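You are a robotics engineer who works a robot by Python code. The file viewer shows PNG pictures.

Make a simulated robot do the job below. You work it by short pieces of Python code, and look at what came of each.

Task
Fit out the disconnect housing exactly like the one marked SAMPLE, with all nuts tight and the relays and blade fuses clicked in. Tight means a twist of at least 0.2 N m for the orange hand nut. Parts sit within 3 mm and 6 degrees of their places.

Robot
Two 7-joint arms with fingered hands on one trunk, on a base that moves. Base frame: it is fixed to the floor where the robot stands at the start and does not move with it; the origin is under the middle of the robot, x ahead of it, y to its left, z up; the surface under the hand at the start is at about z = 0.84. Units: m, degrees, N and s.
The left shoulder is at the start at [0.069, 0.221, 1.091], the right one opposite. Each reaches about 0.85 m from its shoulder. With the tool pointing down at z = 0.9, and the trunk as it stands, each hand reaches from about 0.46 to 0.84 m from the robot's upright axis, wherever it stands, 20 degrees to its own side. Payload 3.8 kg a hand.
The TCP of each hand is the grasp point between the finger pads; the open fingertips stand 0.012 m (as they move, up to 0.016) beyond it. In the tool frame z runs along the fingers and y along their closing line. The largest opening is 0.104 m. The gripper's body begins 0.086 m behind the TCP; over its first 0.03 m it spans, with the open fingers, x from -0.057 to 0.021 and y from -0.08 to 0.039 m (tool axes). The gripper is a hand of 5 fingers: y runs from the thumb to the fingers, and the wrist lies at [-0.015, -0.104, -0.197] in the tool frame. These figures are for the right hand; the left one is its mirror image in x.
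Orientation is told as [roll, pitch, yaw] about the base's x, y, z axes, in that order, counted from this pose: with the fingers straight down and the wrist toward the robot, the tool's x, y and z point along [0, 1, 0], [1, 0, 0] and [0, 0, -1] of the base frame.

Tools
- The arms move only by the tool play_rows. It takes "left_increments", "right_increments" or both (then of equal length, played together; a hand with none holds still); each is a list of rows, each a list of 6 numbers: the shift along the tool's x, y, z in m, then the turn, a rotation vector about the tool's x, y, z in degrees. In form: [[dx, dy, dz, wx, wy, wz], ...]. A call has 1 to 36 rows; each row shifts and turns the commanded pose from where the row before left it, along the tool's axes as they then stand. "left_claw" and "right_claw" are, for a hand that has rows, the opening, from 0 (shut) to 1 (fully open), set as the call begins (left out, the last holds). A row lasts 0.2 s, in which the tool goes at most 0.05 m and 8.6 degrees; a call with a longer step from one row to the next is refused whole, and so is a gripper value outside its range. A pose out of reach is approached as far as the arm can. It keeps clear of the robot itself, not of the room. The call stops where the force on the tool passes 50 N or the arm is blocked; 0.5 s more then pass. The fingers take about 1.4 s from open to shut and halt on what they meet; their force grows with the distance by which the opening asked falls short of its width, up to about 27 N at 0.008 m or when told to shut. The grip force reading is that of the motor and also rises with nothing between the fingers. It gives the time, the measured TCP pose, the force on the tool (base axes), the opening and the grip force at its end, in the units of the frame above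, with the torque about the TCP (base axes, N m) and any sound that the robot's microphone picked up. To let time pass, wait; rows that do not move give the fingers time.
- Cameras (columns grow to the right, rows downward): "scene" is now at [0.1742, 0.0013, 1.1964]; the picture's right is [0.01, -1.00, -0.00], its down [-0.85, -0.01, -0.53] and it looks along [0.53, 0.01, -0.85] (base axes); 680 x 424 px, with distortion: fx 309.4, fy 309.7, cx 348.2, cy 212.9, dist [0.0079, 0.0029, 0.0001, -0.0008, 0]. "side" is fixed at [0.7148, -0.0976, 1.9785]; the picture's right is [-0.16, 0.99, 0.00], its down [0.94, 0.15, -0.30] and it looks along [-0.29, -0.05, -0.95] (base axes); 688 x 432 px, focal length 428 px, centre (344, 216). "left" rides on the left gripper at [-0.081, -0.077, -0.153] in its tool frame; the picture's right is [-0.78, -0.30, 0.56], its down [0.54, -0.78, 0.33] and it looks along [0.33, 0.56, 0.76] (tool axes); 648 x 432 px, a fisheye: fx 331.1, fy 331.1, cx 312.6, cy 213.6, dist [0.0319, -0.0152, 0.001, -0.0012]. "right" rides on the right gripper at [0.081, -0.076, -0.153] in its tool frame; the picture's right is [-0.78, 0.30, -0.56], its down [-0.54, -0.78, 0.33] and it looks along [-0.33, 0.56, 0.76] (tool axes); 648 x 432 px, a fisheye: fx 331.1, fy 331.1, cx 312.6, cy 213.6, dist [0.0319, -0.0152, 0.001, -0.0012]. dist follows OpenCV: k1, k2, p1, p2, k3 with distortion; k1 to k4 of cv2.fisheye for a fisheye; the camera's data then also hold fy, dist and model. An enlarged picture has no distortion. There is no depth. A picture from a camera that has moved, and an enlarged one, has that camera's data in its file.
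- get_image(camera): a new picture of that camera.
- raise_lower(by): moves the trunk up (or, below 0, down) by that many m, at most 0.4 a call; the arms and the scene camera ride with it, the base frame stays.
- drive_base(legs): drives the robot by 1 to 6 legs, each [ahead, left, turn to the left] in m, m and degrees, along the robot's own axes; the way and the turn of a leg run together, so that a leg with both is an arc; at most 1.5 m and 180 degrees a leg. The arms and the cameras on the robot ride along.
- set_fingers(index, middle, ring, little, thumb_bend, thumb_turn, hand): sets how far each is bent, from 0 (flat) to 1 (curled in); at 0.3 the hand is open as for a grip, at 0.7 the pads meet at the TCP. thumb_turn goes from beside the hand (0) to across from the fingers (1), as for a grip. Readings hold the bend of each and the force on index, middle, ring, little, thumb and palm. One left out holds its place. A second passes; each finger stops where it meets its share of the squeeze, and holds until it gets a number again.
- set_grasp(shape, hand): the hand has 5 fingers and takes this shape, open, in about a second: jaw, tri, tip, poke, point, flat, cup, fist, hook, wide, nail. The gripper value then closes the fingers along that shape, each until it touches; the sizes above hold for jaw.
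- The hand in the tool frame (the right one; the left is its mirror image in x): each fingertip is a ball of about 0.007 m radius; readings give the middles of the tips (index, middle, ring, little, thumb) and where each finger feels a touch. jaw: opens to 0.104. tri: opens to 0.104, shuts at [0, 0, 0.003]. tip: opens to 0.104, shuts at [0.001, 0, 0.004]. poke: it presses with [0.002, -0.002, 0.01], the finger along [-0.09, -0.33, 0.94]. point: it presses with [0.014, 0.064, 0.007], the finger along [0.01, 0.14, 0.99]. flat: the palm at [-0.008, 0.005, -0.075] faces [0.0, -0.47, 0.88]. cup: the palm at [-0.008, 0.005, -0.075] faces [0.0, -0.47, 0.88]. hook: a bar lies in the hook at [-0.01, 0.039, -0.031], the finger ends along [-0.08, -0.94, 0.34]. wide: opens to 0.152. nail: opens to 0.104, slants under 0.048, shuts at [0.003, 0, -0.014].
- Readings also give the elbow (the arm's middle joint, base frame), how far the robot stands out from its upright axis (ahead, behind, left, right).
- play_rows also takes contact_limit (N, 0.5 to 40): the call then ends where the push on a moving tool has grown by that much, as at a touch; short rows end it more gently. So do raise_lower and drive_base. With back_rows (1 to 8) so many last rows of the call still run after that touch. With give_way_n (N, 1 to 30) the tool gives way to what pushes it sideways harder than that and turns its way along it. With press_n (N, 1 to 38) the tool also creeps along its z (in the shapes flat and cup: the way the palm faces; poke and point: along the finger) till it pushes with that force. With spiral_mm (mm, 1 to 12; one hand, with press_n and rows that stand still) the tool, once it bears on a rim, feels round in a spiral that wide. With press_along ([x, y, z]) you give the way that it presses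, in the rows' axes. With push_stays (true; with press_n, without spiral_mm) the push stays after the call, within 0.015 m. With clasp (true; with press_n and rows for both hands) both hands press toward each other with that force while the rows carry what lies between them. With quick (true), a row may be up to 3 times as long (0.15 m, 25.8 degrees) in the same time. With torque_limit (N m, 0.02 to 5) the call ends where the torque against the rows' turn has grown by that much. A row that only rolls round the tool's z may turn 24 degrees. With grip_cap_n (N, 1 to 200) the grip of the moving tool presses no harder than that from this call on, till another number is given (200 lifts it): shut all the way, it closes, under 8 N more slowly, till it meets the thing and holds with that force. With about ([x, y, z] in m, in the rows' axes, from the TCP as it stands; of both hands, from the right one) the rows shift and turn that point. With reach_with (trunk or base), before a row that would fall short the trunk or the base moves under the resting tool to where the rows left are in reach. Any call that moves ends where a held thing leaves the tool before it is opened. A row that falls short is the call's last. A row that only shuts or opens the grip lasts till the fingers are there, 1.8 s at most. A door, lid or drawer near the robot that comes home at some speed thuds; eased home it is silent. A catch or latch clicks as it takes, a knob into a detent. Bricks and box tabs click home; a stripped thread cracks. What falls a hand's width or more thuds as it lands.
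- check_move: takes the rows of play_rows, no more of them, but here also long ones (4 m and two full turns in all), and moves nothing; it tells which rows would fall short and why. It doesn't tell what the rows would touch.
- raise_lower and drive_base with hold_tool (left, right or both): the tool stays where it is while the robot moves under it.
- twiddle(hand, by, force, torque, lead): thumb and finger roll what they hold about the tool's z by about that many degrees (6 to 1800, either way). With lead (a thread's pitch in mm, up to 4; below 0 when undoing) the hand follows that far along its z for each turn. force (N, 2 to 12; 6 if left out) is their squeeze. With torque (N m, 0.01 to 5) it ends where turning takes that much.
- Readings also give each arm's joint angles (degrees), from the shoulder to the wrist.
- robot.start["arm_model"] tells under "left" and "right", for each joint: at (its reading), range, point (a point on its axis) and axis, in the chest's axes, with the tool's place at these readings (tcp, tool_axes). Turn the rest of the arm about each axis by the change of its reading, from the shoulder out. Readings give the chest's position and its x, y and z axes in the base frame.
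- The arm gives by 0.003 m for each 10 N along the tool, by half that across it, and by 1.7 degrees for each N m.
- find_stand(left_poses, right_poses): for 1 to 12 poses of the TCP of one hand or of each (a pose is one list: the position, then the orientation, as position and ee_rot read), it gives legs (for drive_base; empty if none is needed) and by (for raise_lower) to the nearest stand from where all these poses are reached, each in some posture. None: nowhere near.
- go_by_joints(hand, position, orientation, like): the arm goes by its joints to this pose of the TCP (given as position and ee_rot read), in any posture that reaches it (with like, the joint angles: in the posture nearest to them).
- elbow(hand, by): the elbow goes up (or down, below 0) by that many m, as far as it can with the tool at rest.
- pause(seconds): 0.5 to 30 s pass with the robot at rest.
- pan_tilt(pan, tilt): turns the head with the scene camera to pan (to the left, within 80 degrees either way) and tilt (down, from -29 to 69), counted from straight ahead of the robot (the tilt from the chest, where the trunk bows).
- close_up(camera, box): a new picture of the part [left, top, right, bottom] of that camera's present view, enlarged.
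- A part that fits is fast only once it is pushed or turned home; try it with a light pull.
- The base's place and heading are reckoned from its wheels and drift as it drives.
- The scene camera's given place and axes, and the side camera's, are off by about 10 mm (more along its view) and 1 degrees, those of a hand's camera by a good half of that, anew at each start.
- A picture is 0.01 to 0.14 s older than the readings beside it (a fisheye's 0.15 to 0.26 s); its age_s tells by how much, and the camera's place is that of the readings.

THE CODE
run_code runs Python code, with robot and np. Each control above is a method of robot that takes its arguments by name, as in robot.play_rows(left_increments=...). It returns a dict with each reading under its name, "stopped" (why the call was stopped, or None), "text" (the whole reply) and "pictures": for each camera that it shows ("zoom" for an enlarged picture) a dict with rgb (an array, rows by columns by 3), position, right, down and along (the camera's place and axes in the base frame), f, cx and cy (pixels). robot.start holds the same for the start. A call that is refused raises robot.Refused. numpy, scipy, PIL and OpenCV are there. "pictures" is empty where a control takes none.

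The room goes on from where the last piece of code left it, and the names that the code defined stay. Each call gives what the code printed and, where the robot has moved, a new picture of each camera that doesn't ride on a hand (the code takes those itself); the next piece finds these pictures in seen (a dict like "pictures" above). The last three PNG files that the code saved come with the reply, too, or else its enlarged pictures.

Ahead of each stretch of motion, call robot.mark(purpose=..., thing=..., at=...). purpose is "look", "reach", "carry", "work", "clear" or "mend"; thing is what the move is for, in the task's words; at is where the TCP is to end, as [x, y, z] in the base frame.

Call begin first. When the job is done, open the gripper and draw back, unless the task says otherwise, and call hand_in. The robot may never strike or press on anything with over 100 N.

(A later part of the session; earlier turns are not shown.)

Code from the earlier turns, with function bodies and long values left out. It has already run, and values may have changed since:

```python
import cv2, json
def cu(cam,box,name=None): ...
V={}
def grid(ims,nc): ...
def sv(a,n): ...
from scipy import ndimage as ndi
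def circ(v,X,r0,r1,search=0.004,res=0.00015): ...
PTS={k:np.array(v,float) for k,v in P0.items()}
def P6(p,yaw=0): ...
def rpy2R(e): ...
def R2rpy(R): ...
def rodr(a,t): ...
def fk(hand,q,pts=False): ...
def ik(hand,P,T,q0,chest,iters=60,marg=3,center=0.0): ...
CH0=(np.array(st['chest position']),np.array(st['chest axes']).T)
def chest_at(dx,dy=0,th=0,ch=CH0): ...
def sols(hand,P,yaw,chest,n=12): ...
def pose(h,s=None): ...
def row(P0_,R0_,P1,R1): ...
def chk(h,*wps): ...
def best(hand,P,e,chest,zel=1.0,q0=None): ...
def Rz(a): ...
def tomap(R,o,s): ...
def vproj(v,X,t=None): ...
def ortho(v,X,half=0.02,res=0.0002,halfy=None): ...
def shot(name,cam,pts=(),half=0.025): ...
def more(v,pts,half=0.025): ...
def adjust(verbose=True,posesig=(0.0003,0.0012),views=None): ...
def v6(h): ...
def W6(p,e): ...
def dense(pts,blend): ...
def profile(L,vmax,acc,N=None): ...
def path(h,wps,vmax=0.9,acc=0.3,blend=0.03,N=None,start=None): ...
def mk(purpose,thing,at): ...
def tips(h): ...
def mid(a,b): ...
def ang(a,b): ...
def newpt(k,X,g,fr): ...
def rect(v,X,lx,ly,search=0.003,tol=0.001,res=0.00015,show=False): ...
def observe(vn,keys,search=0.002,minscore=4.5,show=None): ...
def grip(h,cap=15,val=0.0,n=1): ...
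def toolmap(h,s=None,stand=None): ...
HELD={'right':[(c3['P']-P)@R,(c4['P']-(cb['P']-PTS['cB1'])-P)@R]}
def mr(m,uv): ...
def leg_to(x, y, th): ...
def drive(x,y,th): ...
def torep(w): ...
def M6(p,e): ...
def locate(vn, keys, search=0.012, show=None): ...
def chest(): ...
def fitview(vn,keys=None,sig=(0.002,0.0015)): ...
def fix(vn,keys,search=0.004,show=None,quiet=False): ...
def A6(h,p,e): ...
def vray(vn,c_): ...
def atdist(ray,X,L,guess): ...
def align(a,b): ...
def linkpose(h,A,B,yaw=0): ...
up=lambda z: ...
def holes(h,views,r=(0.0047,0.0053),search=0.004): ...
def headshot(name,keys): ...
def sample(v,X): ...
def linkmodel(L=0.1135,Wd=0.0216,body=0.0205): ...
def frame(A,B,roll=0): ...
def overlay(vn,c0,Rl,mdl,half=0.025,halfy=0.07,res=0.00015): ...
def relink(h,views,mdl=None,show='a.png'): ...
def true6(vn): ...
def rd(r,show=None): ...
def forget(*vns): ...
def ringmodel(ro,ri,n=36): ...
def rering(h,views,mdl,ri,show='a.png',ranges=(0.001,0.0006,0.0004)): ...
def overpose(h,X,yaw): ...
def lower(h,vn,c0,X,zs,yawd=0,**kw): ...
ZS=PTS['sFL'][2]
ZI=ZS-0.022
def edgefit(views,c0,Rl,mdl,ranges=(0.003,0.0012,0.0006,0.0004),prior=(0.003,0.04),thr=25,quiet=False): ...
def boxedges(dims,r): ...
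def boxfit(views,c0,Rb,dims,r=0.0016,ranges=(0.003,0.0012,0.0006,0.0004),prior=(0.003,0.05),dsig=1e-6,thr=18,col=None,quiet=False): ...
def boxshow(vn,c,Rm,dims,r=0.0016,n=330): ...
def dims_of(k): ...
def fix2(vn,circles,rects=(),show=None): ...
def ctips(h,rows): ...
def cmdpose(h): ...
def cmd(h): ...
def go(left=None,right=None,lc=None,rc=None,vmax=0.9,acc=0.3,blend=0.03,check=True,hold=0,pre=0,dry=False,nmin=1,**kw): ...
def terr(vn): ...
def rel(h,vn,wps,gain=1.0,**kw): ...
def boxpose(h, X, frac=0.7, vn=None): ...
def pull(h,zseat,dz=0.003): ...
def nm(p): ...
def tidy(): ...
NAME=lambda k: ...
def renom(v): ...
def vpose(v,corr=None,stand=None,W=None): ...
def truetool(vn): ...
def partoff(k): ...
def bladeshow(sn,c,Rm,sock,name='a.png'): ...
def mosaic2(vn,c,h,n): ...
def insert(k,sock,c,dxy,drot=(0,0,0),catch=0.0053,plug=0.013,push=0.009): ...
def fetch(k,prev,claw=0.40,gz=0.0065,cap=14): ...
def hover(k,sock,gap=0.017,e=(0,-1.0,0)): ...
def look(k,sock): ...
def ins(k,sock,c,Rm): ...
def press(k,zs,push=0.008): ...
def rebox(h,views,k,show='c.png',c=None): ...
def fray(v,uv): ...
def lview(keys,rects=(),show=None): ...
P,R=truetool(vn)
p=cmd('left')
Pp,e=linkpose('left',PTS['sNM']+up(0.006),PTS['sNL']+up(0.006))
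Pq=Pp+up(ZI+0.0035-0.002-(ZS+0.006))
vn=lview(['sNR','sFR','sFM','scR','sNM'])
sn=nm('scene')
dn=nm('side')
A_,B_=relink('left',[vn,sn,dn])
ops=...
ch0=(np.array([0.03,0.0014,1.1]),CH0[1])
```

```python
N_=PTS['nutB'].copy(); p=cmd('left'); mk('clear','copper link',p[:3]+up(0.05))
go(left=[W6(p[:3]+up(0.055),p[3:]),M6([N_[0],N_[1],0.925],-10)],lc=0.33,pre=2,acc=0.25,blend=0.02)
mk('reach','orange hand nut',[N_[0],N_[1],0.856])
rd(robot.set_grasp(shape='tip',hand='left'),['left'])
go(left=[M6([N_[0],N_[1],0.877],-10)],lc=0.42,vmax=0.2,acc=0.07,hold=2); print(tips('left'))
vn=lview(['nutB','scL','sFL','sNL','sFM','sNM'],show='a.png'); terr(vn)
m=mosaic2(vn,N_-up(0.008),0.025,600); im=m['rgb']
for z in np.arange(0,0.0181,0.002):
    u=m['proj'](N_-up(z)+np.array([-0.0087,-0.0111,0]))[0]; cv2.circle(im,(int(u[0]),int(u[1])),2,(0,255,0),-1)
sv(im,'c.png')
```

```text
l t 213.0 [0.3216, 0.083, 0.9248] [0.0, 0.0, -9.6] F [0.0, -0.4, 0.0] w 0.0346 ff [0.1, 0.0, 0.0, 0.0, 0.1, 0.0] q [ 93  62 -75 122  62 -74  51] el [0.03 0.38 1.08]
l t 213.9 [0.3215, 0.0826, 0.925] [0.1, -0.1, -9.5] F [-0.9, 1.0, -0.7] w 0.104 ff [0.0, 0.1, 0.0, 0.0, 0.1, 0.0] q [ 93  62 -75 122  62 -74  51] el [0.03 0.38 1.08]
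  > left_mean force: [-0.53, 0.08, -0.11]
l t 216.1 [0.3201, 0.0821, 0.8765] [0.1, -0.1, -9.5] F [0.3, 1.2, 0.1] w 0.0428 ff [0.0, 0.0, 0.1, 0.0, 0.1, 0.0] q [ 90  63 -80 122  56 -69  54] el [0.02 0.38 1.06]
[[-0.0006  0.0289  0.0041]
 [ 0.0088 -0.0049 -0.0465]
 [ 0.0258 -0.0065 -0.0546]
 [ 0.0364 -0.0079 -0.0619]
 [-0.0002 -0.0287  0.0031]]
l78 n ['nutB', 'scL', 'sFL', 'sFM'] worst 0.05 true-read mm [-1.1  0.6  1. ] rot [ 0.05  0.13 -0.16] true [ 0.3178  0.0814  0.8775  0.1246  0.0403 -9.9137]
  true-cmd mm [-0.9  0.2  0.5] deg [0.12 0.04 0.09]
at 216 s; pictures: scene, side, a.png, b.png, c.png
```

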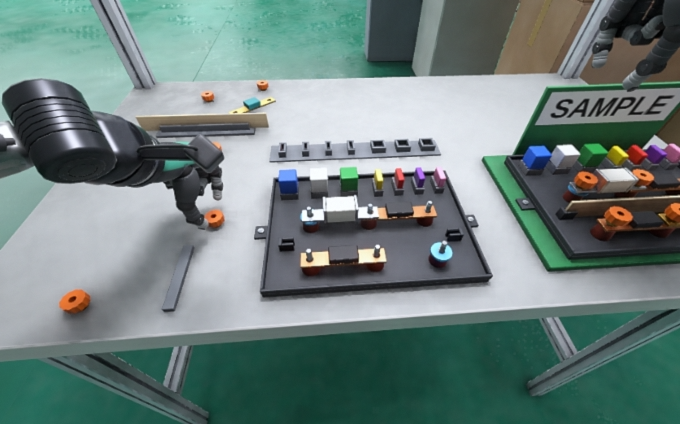

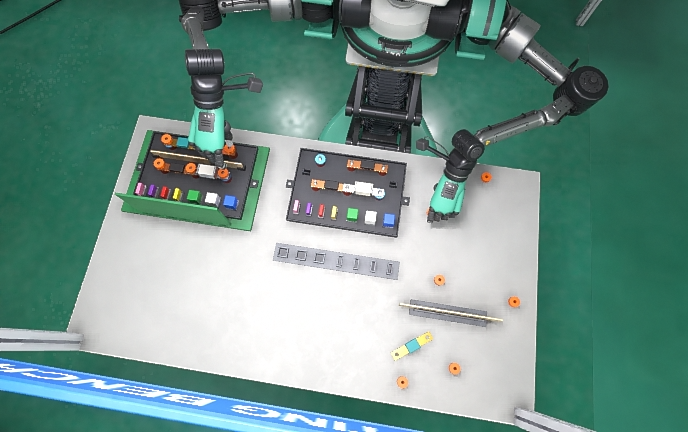

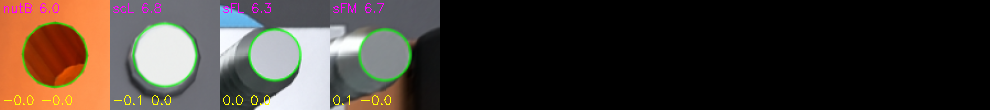

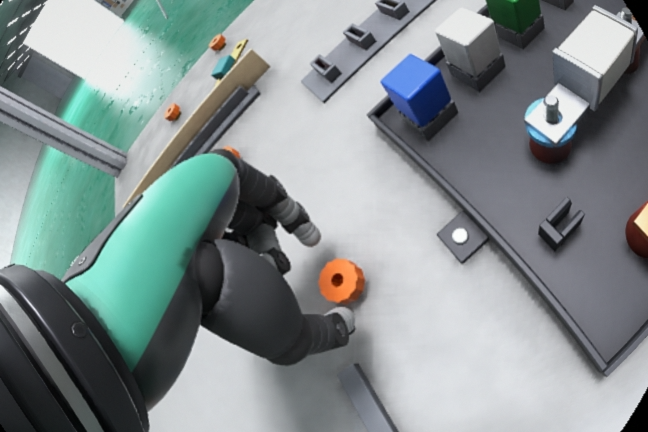

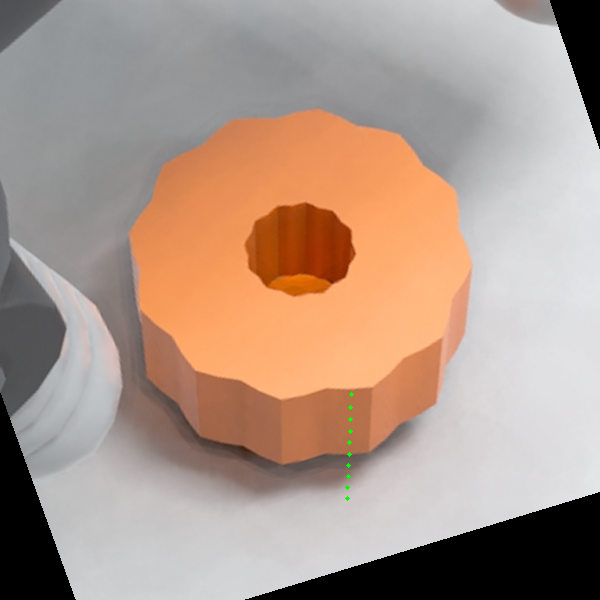

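```python
an=np.radians(np.arange(0,360,1.0)); rr=np.arange(0.012,0.016,0.00005)
I,ok=sample(V[vn],(N_+np.stack([rr[None]*np.cos(an)[:,None],rr[None]*np.sin(an)[:,None],0*rr[None]*an[:,None]],-1)).reshape(-1,3)); I=I.reshape(360,-1,3)
g=np.linalg.norm(I[:,4:]-I[:,:-4],axis=2); re_=rr[2+g.argmax(1)]; print((re_[0:100:2]*1000).round(1))
rel('left',vn,[W6([N_[0],N_[1],0.8565],-10)],gain=0.6,vmax=0.2,acc=0.08,hold=2); forget(vn)
vn=lview(['nutB','scL','sFL','sFM']); terr(vn); print(true6(vn)[:3]-N_); forget(vn)
grip('left',8)
vn=lview(['scL','sFL','sFM']); more(V[vn],['nutB'],0.025); sv(V[vn]['tiles'][-1]['rgb'],'a.png'); forget(vn)
P,R=truetool(vn); c_=circ(V[vn],N_,0.004,0.0046,0.003); HELD['left']=[(c_['P']-P)@R]; print(HELD['left'])
```

```text
[13.9 13.7 13.6 13.5 13.3 13.2 13.1 13.  13.1 13.2 13.3 13.5 13.6 13.7 13.8 13.8 13.7 13.6 13.5 13.3 13.2 13.1 13.  13.1 13.2 13.3 13.5 13.6 13.6 13.8 13.8
 13.7 13.6 13.4 13.3 13.2 13.1 13.  13.  13.2 13.3 13.4 13.6 13.7 13.8 13.8 13.7 13.6 13.5 13.3]
  true-cmd mm [-0.9  0.2  0.5] deg [0.12 0.04 0.09]
  > left_mean force: [0.42, 0.26, 0.27]
l t 217.6 [0.3212, 0.0828, 0.856] [0.0, -0.1, -9.5] F [-0.5, 0.0, 0.3] w 0.0429 ff [0.1, 0.1, 0.1, 0.1, 0.1, 0.1] q [ 88  63 -81 122  53 -67  55] el [0.02 0.38 1.05]
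l79 n ['nutB', 'scL', 'sFL'] worst 0.01 true-read mm [-1.1 -0.6  0.6] rot [ 0.18  0.09 -0.14] true [ 0.3188  0.0809  0.8566  0.1637  0.021  -9.8907]
  true-cmd mm [-0.4 -0.1  0.3] deg [0.24 0.05 0.16]
[ 0.0001 -0.0003 -0.0018]
  > left_mean force: [0.14, 0.06, 0.05]
  > left_touch: [[-0.0006, 0.0121, 0.0044], -, -, -, [0.0, -0.0132, 0.003]]
l t 219.3 [0.3212, 0.0828, 0.8561] [0.1, -0.1, -9.5] F [0.0, 0.3, 0.4] w 0.0242 ff [6.4, 0.0, 0.0, 0.0, 6.5, 0.0] q [ 88  63 -81 122  53 -67  55] el [0.02 0.38 1.05]
[[-0.0015, 0.0167, 0.0042], [0.0097, -0.0042, -0.0516], [0.0, -0.0206, 0.0031]] 7.9
l80 n ['scL', 'sFL'] worst 0.00 true-read mm [-1.1 -0.6  0.4] rot [ 0.08  0.1  -0.14] true [ 0.3189  0.0809  0.8565  0.1655  0.0079 -9.8877]
[array([ 0.0006, -0.0003, -0.0019])]
at 219 s; pictures: scene, side, b.png, a.png
```

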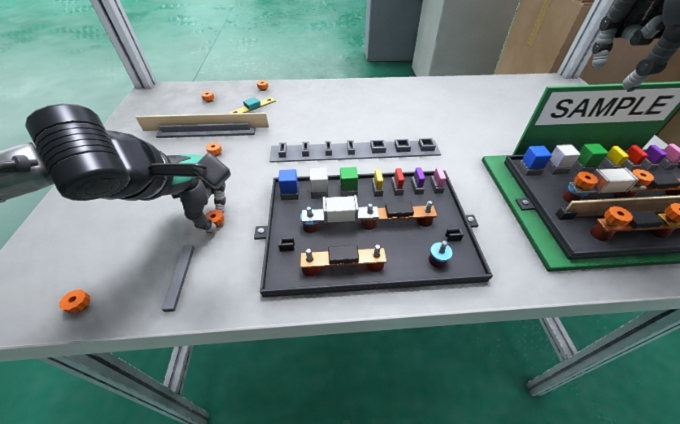

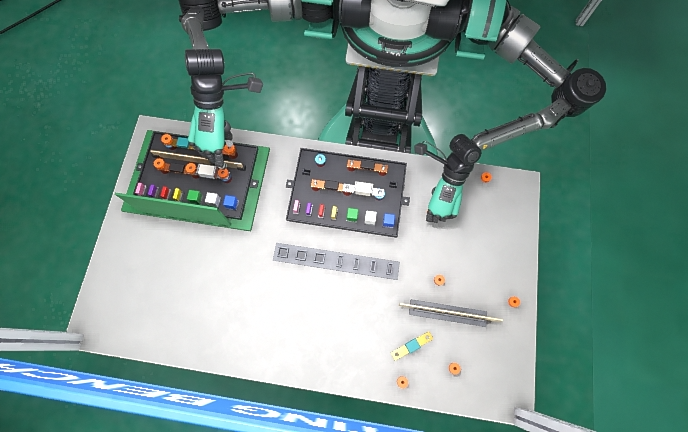

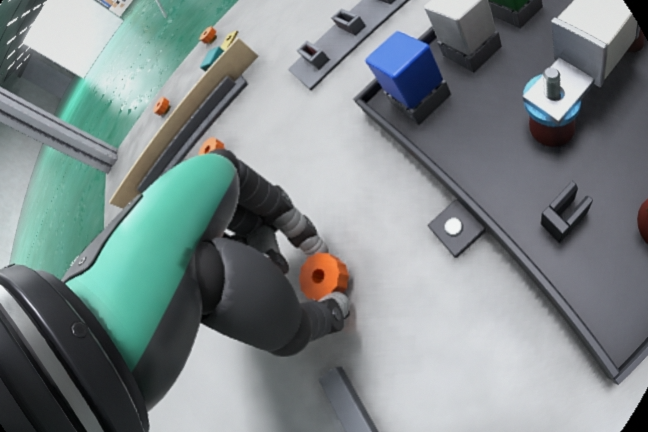

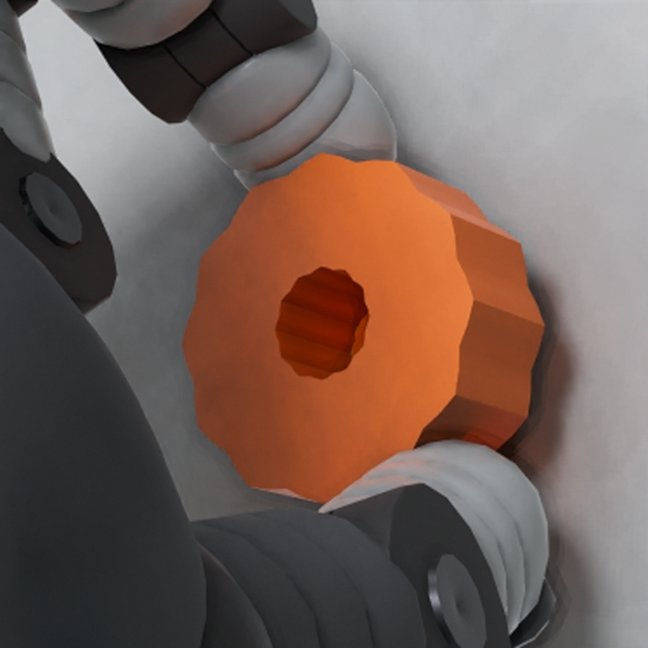

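```python
def nutmodel(ph):
    pts=[];nr=[]
    for k in range(24):
        a0,a1=np.radians(ph+15*k),np.radians(ph+15*(k+1)); r0,r1=(0.0139,0.013) if k%2==0 else (0.013,0.0139)
        p0=np.array([r0*np.cos(a0),r0*np.sin(a0),0]); p1=np.array([r1*np.cos(a1),r1*np.sin(a1),0]); t=(p1-p0)/np.linalg.norm(p1-p0); n=np.array([t[1],-t[0],0])
        for f in(0.25,0.5,0.75):
            p=p0+f*(p1-p0); pts.append(p); nr.append(n); pts.append(p-up(0.011)); nr.append(-n)
    for a in np.linspace(0,2*np.pi,24,endpoint=False): pts.append(0.0043*np.array([np.cos(a),np.sin(a),0])); nr.append([np.cos(a),np.sin(a),0])
    return np.array(pts),np.array(nr)
def nutphase(vn,X):
    an=np.radians(np.arange(0,360,1.0)); rr=np.arange(0.0118,0.0152,0.00005); D=np.c_[np.cos(an),np.sin(an),0*an]
    I,ok=sample(V[vn],(X+rr[None,:,None]*D[:,None]).reshape(-1,3)); I=I.reshape(360,-1,3); g=np.linalg.norm(I[:,4:]-I[:,:-4],axis=2); re_=rr[2+g.argmax(1)]; w=g.max(1)>25
    re_=re_-ndi.median_filter(re_,31,mode='wrap'); w&=np.abs(re_)<0.0008
    return np.degrees(np.angle((re_*w*np.exp(12j*an)).sum()))/12
def nutfit(h,views,X=None,zsig=0.0003,show='a.png',keep=True):
    P,R=truetool(views[0]); X=P+R@HELD[h][0] if X is None else X
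    for vn in views: more(V[vn],[X-up(0.004)],0.026)
    c_=circ(V[views[0]],X,0.004,0.0046,0.004); X=c_['P']; ph=nutphase(views[0],X); mdl=nutmodel(ph)
    c0,Rl=edgefit(views,X,np.eye(3),mdl,(0.0012,0.0007,0.0004,0.0003),prior=(np.array([0.002,0.002,zsig]),0.08),thr=20)
    n=Rl[:,2]; ph=(ph+np.degrees(np.arctan2(Rl[1,0],Rl[0,0])))%30
    if keep: HELD[h]=[(c0-P)@R,n@R]
    print('nut top',c0,'tilt deg',np.degrees(n[:2]).round(1),'phase %.1f'%ph,'in hand',((c0-P)@R*1000).round(1))
    if show:
        ims=[]
        for vn in views:
            m=mosaic2(vn,c0-up(0.008),0.026,380); im=m['rgb']
            for u in m['proj'](c0+mdl[0]@Rl.T): cv2.circle(im,(int(u[0]*16),int(u[1]*16)),14,(0,255,0),-1,cv2.LINE_AA,4)
            ims.append(im)
        sv(grid(ims,3),show)
    return c0,n
NH=0.0174
Pp=overpose('left',PTS['sNL']+up(NH+0.006),-15)
mk('carry','orange hand nut',Pp-up(0.008)); p=cmd('left')
go(left=[W6(p[:3]+up(0.085),p[3:]),M6(Pp+up(0.028),-15),M6(Pp,-15)],blend=0.025,hold=2,vmax=0.7,acc=0.2)
vn=lview(['sNM','sNR','sFR','sFM','sFL','scR']); terr(vn); sn=nm('scene'); headshot(sn,['sFR','sNM','scL','sNR','nutA','nutC'])
c0,n0=nutfit('left',[vn,sn]); print('bottom - stud',((c0-NH*n0-PTS['sNL'])*1000).round(1)); forget(sn)
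```

```text
> left_mean force: [0.08, -0.17, -0.14]
  > left_touch: [[-0.0006, 0.0119, 0.0041], -, -, -, [0.0, -0.0136, 0.0021]]
l t 222.5 [0.2206, -0.068, 0.9133] [0.2, 0.0, -14.8] F [-0.4, 0.0, -0.1] w 0.0243 ff [6.8, 0.0, 0.0, 0.0, 6.9, 0.1] q [ 96  40 -81 133  54 -88  76] el [0.11 0.3  1.07]
l81 n ['sNM', 'sNR', 'sFR', 'sFM'] worst 0.03 true-read mm [-1.7 -0.  -0.1] rot [-0.02  0.05  0.03] true [  0.217   -0.0689   0.9132   0.1639   0.0446 -15.0249]
  true-cmd mm [-1.1  0.4 -0.6] deg [ 0.16  0.04 -0.02]
scene82 n 4 worst 0.02 [-0.1 -0.2  0. ]
edges 120 median mm 0.08 shift [-0.6 -0.3  1. ] [-0.76 -0.21 -0.97]
nut top [ 0.2165 -0.0683  0.9161] tilt deg [-0.2  0.8] phase 24.1 in hand [ 0.4 -0.7 -2.9]
bottom - stud [-1.5  0.1  6.4]
at 223 s; pictures: scene, side, b.png, a.png
```

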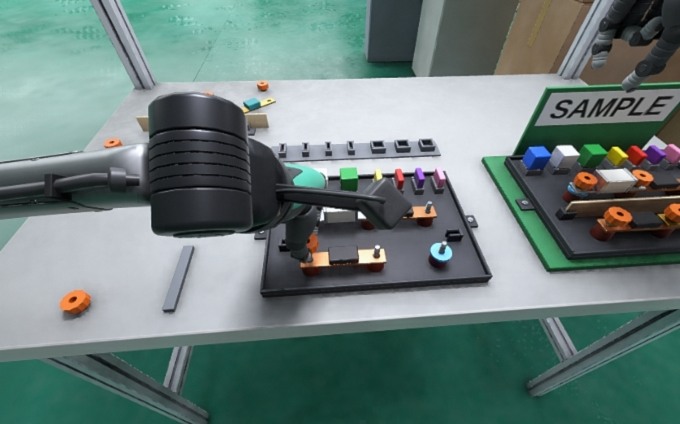

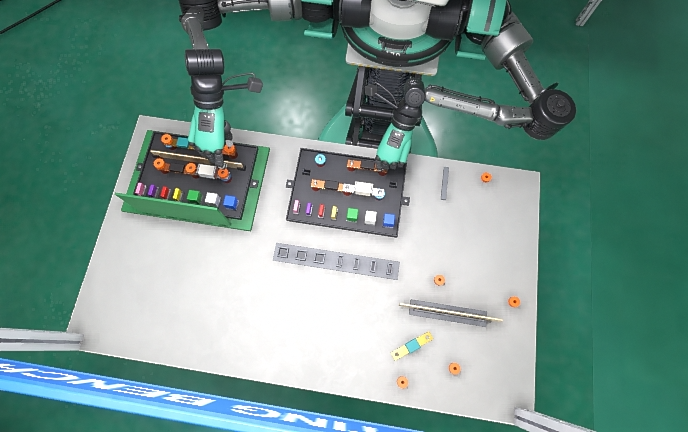

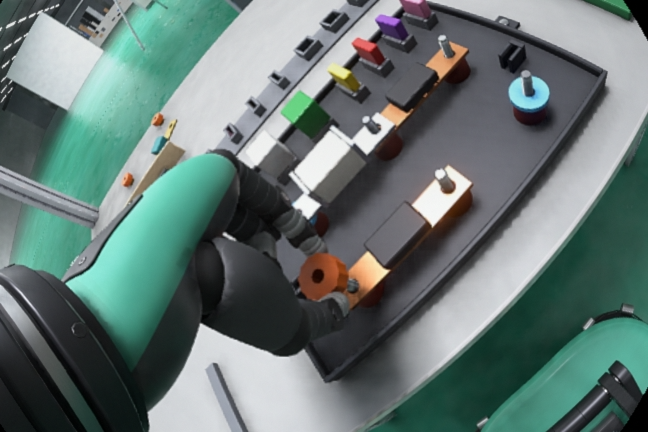

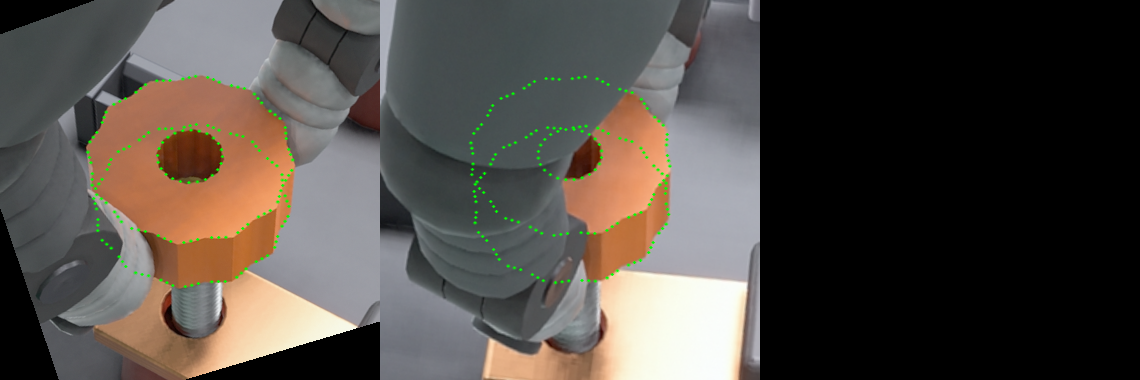

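```python
p=cmd('left'); a=p+[0.0012,-0.0001,-0.003,0,0,0]; b=a-[0,0,0.012,0,0,0]
r=go(left=[a,b],vmax=0.04,acc=0.04,blend=0.001,contact_limit=2.5); forget(vn)
def nutlook(stud,keys=('sNM','sNR','sFR','sFM','sFL','scR','sNL','scL'),zsig=0.001,X=None,keep=True,head=('sFR','sNM','scL','sNR','nutA','nutC','scR')):
    vn=lview([k for k in keys if k not in COVERED and k!=stud]); terr(vn); sn=nm('scene'); headshot(sn,[k for k in head if k not in COVERED and k!=stud])
    c0,n0=nutfit('left',[vn,sn],X=X,zsig=zsig,keep=keep); print('bottom - stud',((c0-NH*n0-PTS[stud])*1000).round(1)); forget(sn,vn); tidy(); return vn,c0,n0
COVERED={'nutB'}
vn,c0,n0=nutlook('sNL')
```

```text
> left_touch: [[0.0002, 0.0118, 0.0039], -, -, -, [0.0, -0.0147, 0.003]]
l t 224.7 [0.2204, -0.0672, 0.8996] [0.2, 0.0, -14.8] F [-0.2, 0.3, -0.3] w 0.0238 ff [6.5, 0.0, 0.1, 0.0, 6.6, 0.0] q [ 94  40 -82 133  52 -87  76] el [0.11 0.3  1.07]
l83 n ['sNM', 'sNR', 'sFR', 'sFM'] worst 0.01 true-read mm [ 0.6 -1.4  1.6] rot [ 0.01  0.11 -0.02] true [  0.2192  -0.0694   0.9012   0.1848   0.1049 -15.0689]
  true-cmd mm [-0.1 -0.   2.3] deg [ 0.18  0.1  -0.07]
scene84 n 5 worst 0.05 [-0.1  0.   0.1]
edges 95 median mm 0.02 shift [-0.3 -0.1  0.5] [-0.24 -0.48 -0.94]
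nut top [ 0.2181 -0.0694  0.9045] tilt deg [-0.5  0.2] phase 25.9 in hand [-0.2 -1.1 -3.4]
bottom - stud [ 0.2 -0.8 -5.2]
at 225 s; pictures: scene, side, b.png, a.png
```

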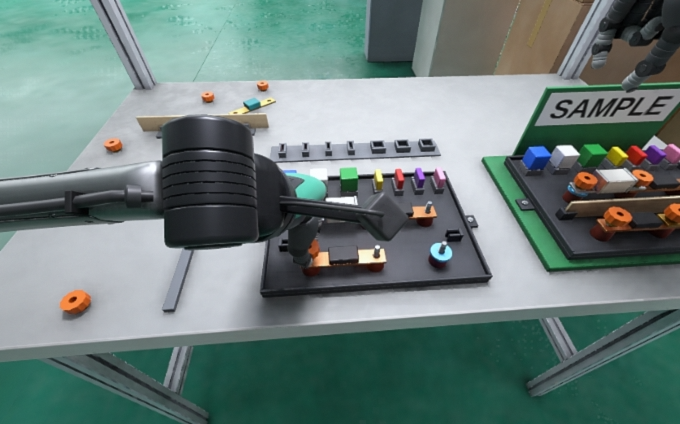

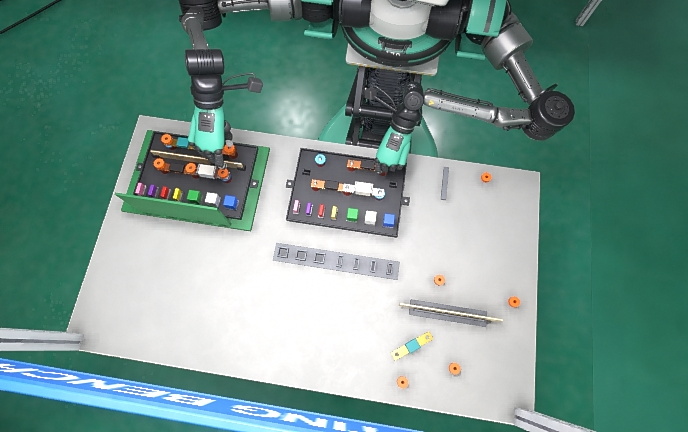

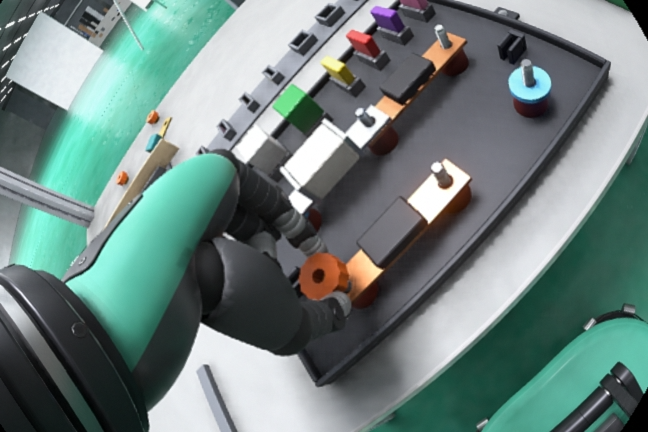

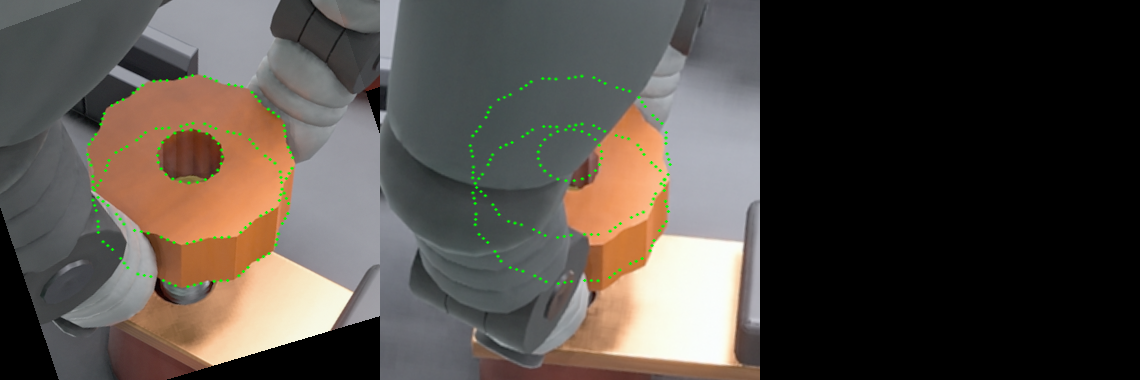

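```python
p=cmd('left'); b=p-[0,0,0.012,0,0,0]
r=go(left=[b],vmax=0.04,acc=0.04,contact_limit=2.5,hold=2)
vn,c0,n0=nutlook('sNL',zsig=0.0005); print(cmd('left'))
```

```text
STOPPED: stopped in row 4 (left hand): the force on the tool changed by as much as was asked; the commanded pose now lies on the row's line, as far along as the tool got
  > left_touch: [[-0.0002, 0.0124, 0.004], -, -, -, [-0.0001, -0.0152, 0.0037]]
l t 225.9 [0.2212, -0.0682, 0.8972] [0.2, 0.1, -14.8] F [-0.4, -0.4, 0.6] w 0.0239 ff [6.4, 0.0, 0.0, 0.0, 7.0, 0.1] q [ 94  40 -82 133  52 -87  76] el [0.1  0.3  1.06]
l85 n ['sNM', 'sNR', 'sFR', 'sFM'] worst 0.03 true-read mm [-0.6 -0.3  0.3] rot [-0.1   0.02  0.  ] true [  0.2187  -0.0694   0.8975   0.0937   0.0965 -15.0482]
  true-cmd mm [-0.5 -0.   0.5] deg [ 0.09  0.1  -0.04]
scene86 n 5 worst 0.05 [-0.   0.1  0.1]
edges 119 median mm 0.08 shift [ 0.1  0.1 -0.1] [-0.06 -0.36 -0.86]
nut top [ 0.2178 -0.0689  0.9007] tilt deg [-0.4  0.1] phase 25.9 in hand [ 0.3 -1.  -3.2]
bottom - stud [-0.1 -0.2 -9. ]
[  0.2211  -0.0685   0.897    0.       0.     -14.7607]
at 226 s; pictures: scene, side, b.png, a.png
```

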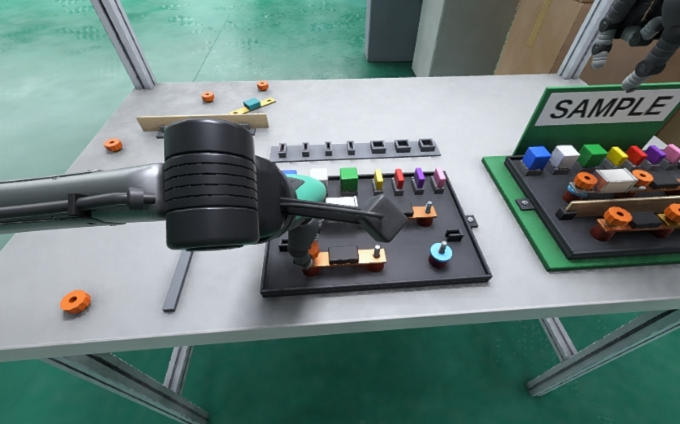

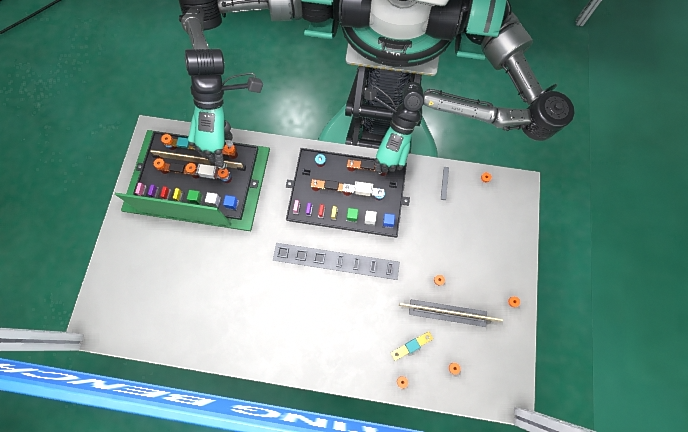

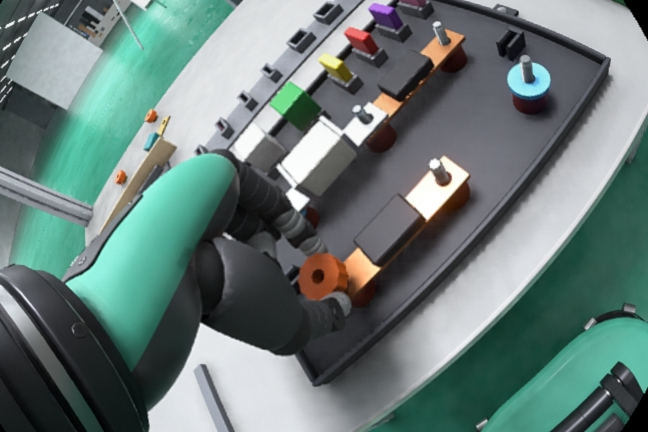

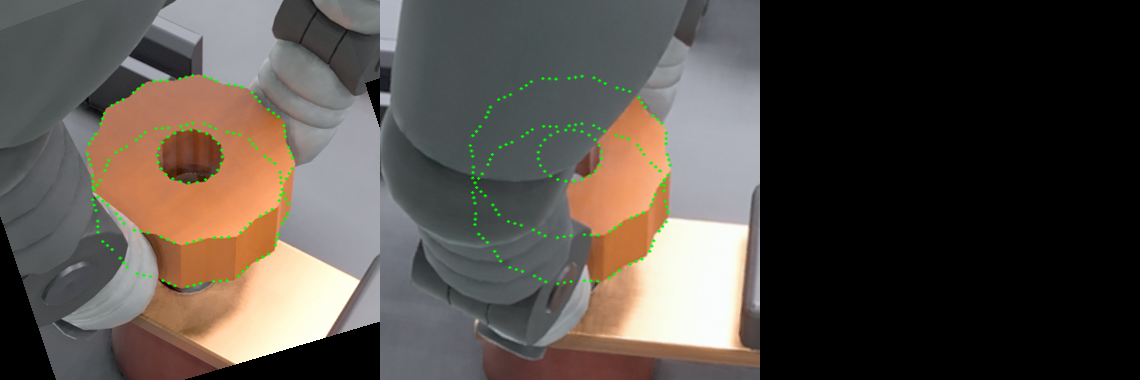

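```python
mk('work','orange hand nut',[0.218,-0.069,0.888])
r=rd(robot.twiddle(hand='left',by=720,force=6,torque=0.3,lead=1.25),['left'])
vn,c0,n0=nutlook('sNL',zsig=0.002,X=np.r_[PTS['sNL'][:2],0.8985],keep=False)
```

```text
> fingers rolled: 719.0
  > strokes: 20
l t 265.9 [0.2211, -0.07, 0.896] [0.2, 0.0, -14.8] F [-0.5, -0.5, 1.1] w 0.0325 ff [0.1, 0.0, 0.1, 0.0, 0.0, 0.0] q [ 94  40 -83 133  51 -87  76] el [0.11 0.3  1.06]
l87 n ['sNM', 'sNR', 'sFR', 'sFM'] worst 0.02 true-read mm [-1.2  1.1 -1. ] rot [-0.    0.07  0.01] true [  0.218   -0.0698   0.895    0.1815   0.0647 -15.0413]
  true-cmd mm [-1.4 -0.4  1. ] deg [ 0.18  0.14 -0.02]
scene88 n 5 worst 0.04 [-0.1  0.1 -0. ]
edges 121 median mm 0.08 shift [ 0.7  0.5 -1.2] [-0.05 -0.4  -0.67]
nut top [ 0.2177 -0.0688  0.8973] tilt deg [-0.4  0.1] phase 27.8 in hand [ 0.8 -0.5 -2.3]
bottom - stud [ -0.1  -0.2 -12.4]
at 266 s; pictures: scene, side, b.png, a.png
```

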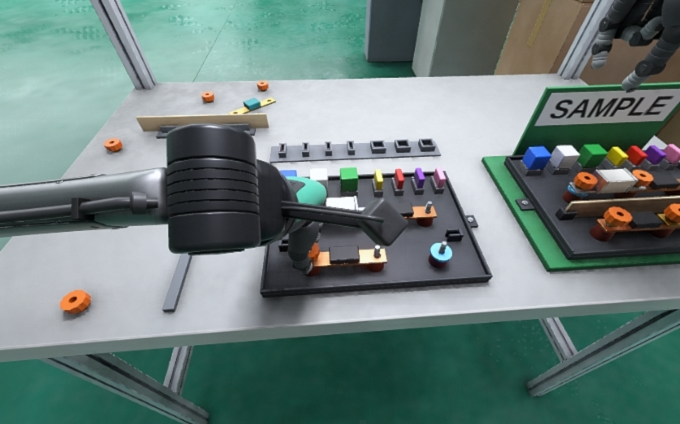

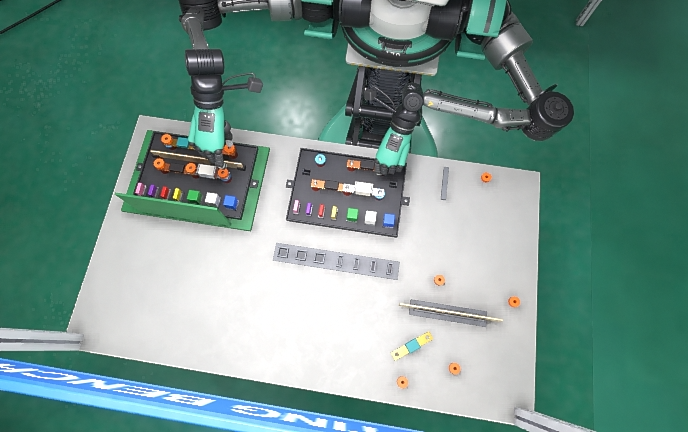

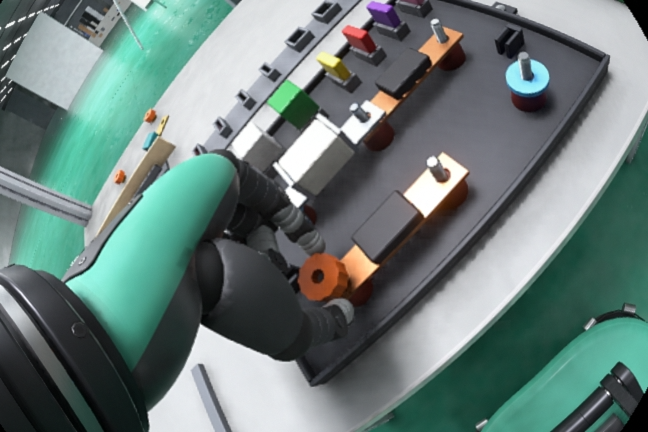

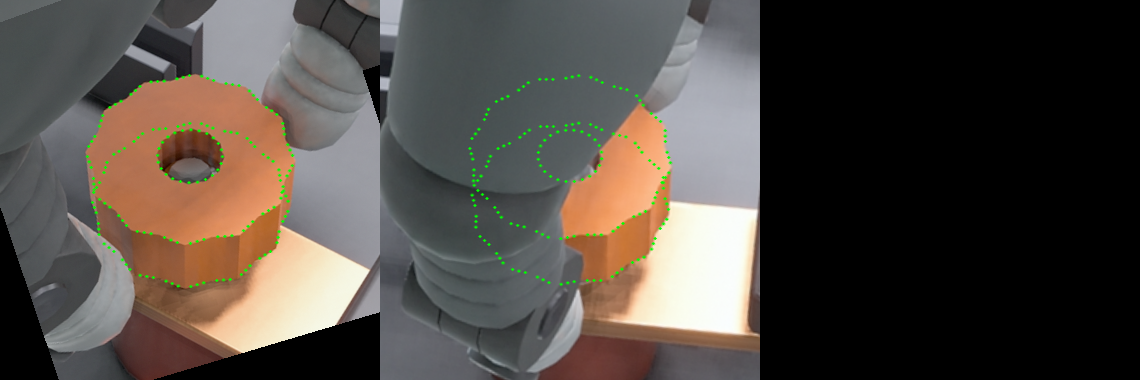

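```python
r=rd(robot.twiddle(hand='left',by=1500,force=6,torque=0.3,lead=1.7),['left'])
vn,c0,n0=nutlook('sNL',zsig=0.002,X=np.r_[PTS['sNL'][:2],0.8925],keep=False)
```

```text
STOPPED: the grip shut on nothing
  > left_mean force: [0.67, 2.53, 0.48]
  > fingers rolled: 620.0
  > strokes: 17
  > stopped: the grip shut on nothing
l t 331.4 [0.2272, -0.0498, 0.8949] [0.3, -0.6, 174.0] F [0.9, 1.6, 0.2] w 0.0 ff [0.0, 0.0, 0.0, 0.0, 0.0, 0.0] q [ 102   19  -91   81  123 -109 -118] el [0.15 0.2  1.1 ]
l89 n ['sNM', 'sFL', 'scL'] worst 0.06 true-read mm [ 0.3 -2.2  0.2] rot [-0.18  0.02 -0.1 ] true [  0.2257  -0.0529   0.8951   0.4788  -0.6039 173.647 ]
  true-cmd mm [ 0.8 -1.2  0.1] deg [ 0.19 -0.1  -0.04]
scene90 n 7 worst 0.06 [-0.  -0.   0.1]
edges 38 median mm 0.10 shift [ 0.6  0.3 -1. ] [-6.52  1.2   8.19]
nut top [ 0.2146 -0.0666  0.8915] tilt deg [0.7 6.6] phase 22.3 in hand [14.8  9.4  3.9]
bottom - stud [ -3.6   0.  -18.1]
at 331 s; pictures: scene, side, b.png, a.png
```

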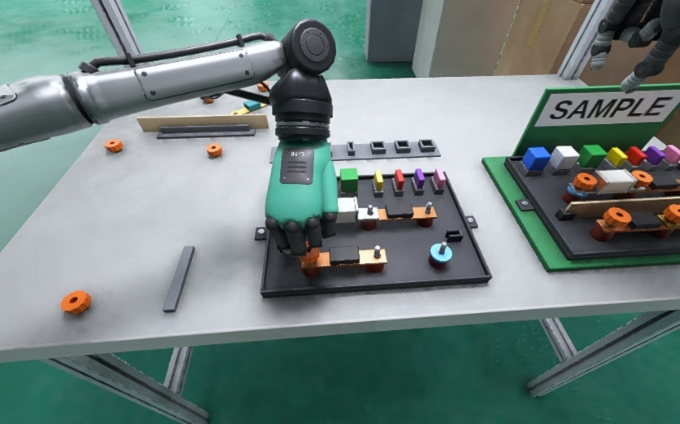

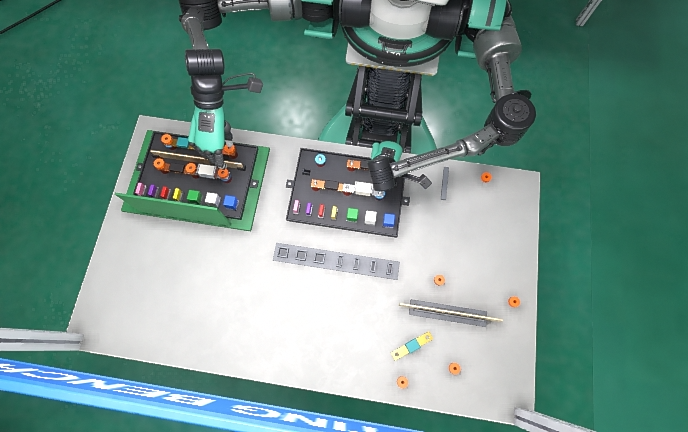

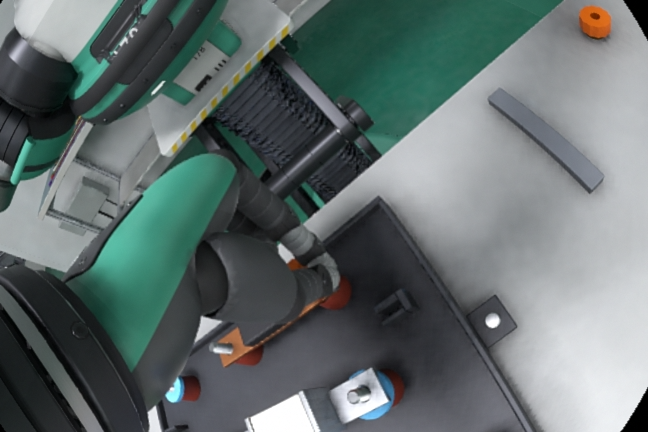

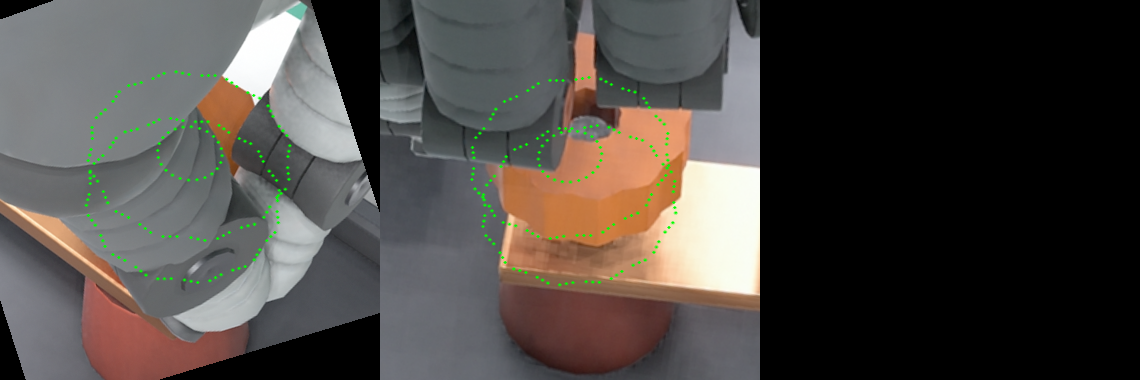

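```python
print(r['text'])
print(tips('left'),cmd('left'))
cu('scene',[270,190,400,290],'a.png'); cu('side',[340,140,430,210],'b.png'); cu('scene',[290,235,340,285],'c.png')
```

```text
t: 331.4
left_position: [0.2272, -0.0498, 0.8949]
left_ee_rot: [0.3, -0.6, 174.0]
left_ft_force: [0.9, 1.6, 0.2]
left_mean force: [0.67, 2.53, 0.48]
left_ft_torque: [0.0, 0.02, 0.0]
left_width: 0.0
left_gripper_force: 11.2
left_shape: tip
left_bend: [0.71, 0.98, 1.0, 1.0, 0.7, 1.0]
left_finger forces: [0.0, 0.0, 0.0, 0.0, 0.0, 0.0]
left_fingertips: [[-0.0022, 0.0043, 0.0043], [0.0095, -0.0042, -0.055], [0.0235, -0.0071, -0.0616], [0.0365, -0.0082, -0.0675], [-0.001, -0.0035, 0.0031]]
left_joint angles: [102.5, 19.3, -91.0, 81.4, 123.3, -109.1, -118.5]
left_elbow: [0.1517, 0.2005, 1.0961]
right_position: [0.3301, -0.4398, 1.069]
right_ee_rot: [0.2, 0.0, 0.3]
right_ft_force: [0.9, 0.5, 0.4]
right_mean force: [0.13, 0.04, 0.01]
right_ft_torque: [0.05, 0.0, 0.0]
right_width: 0.0405
right_gripper_force: 0.2
right_shape: tip
right_bend: [0.53, 0.93, 0.95, 0.96, 0.54, 1.0]
right_finger forces: [0.0, 0.0, 0.0, 0.0, 0.0, 0.1]
right_fingertips: [[-0.0003, 0.0276, 0.0037], [-0.0079, -0.0036, -0.0471], [-0.0252, -0.0073, -0.0548], [-0.0371, -0.0082, -0.0624], [-0.0004, -0.0289, 0.003]]
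right_joint angles: [108.7, 75.5, -68.5, 105.0, -98.7, 84.2, -151.6]
right_elbow: [-0.0381, -0.5835, 1.1153]
trunk travel left (down, up): [-0.175, 0.281]
robot x, y, heading: [-0.2071, -0.0894, -0.1]
stands out: [0.594, 0.338, 0.354, 0.565]
chest position: [-0.1723, -0.0886, 1.0999]
chest axes: [[0.9787, -0.0012, -0.2051], [0.0012, 1.0, -0.0001], [0.2051, -0.0002, 0.9787]]
head pan, tilt: [-5.0, 36.0]
fingers rolled: 620.0
strokes: 17
stopped: the grip shut on nothing
[[-0.0022  0.0043  0.0043]
 [ 0.0095 -0.0042 -0.055 ]
 [ 0.0235 -0.0071 -0.0616]
 [ 0.0365 -0.0082 -0.0675]
 [-0.001  -0.0035  0.0031]] [  0.2267  -0.0509   0.895    0.2863  -0.5014 173.9361]
at 331 s; pictures: a.png, b.png, c.png
```

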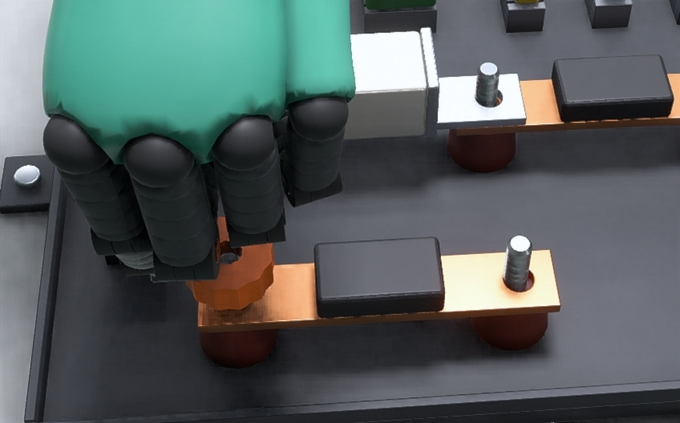

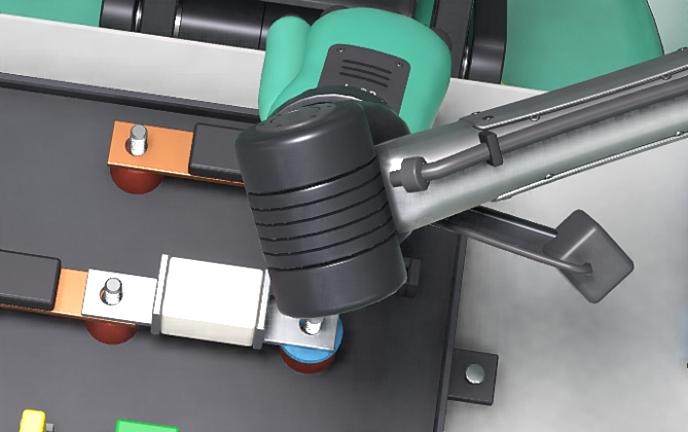

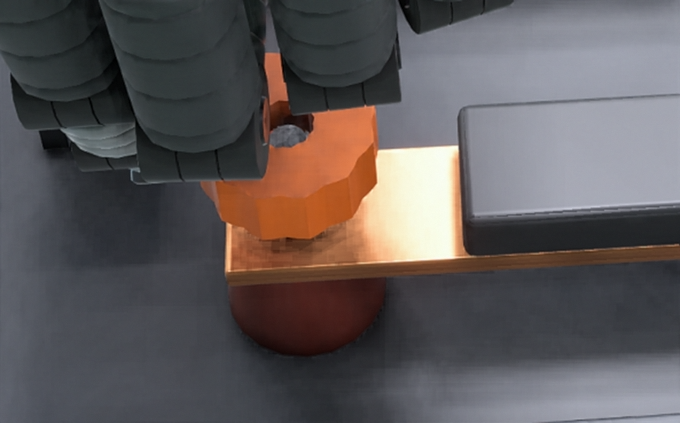

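```python
sn=nm('scene'); headshot(sn,['sFR','sNM','scL','sNR','nutA','nutC','scR']); forget(sn)
def nutz(vn,stud,z0=0.889,z1=0.903,show=None):
    X=np.r_[PTS[stud][:2],(z0+z1)/2]; more(V[vn],[X],0.03); R_,o_=vpose(V[vn]); best_=[]
    for z in np.arange(z0,z1,0.0002):
        for ph in np.arange(0,30,3.):
            pts,nr=nutmodel(ph); P_=np.r_[PTS[stud][:2],z]+pts; ish=np.linalg.norm(pts,axis=1)<0.0052; use=ish|(((P_-o_)*nr).sum(1)>0)
            best_.append((z,ph,P_[use],nr[use]))
    A=np.concatenate([b[2]+0.00025*b[3] for b in best_]); B=np.concatenate([b[2]-0.00025*b[3] for b in best_])
    g=np.minimum(np.linalg.norm(sample(V[vn],A)[0]-sample(V[vn],B)[0],axis=1),60); i=0; sc_=[]
    for b in best_: sc_.append(g[i:i+len(b[2])].mean()); i+=len(b[2])
    b=best_[int(np.argmax(sc_))]; print(vn,stud,'nut top %.4f phase %d score %.1f'%(b[0],b[1],max(sc_)))
    m=mosaic2(vn,X-up(0.008),0.028,420); im=m['rgb']
    for u in m['proj'](b[2]): cv2.circle(im,(int(u[0]*16),int(u[1]*16)),14,(0,255,0),-1,cv2.LINE_AA,4)
    if show: sv(im,show)
    return b[0],b[1],im
z,ph,im=nutz(sn,'sNL',show='a.png')
```

```text
scene91 n 7 worst 0.06 [-0.  -0.   0.1]
scene91 sNL nut top 0.8968 phase 12 score 31.2
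at 331 s; pictures: a.png
```

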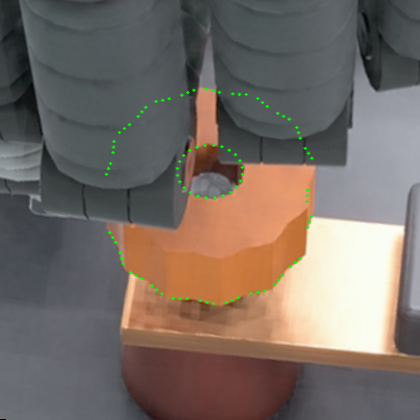

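```python
Os=[ortho(V[vn],[0.26,-0.57,0.90],0.07,0.00025,0.14) for vn in ['scene1','side0']]
sv(grid([O['rgb'] for O in Os],1),'a.png')
v=shot('sceneS','scene'); v['W']=V[sn]['W'].copy(); more(v,[[0.22,-0.47,0.895],[0.29,-0.47,0.895],[0.22,-0.52,0.895],[0.29,-0.52,0.895]],0.035)
m=mosaic2('sceneS',np.array([0.25,-0.49,0.89]),0.06,800); sv(m['rgb'],'b.png')
```

```text
at 331 s; pictures: a.png, b.png
```

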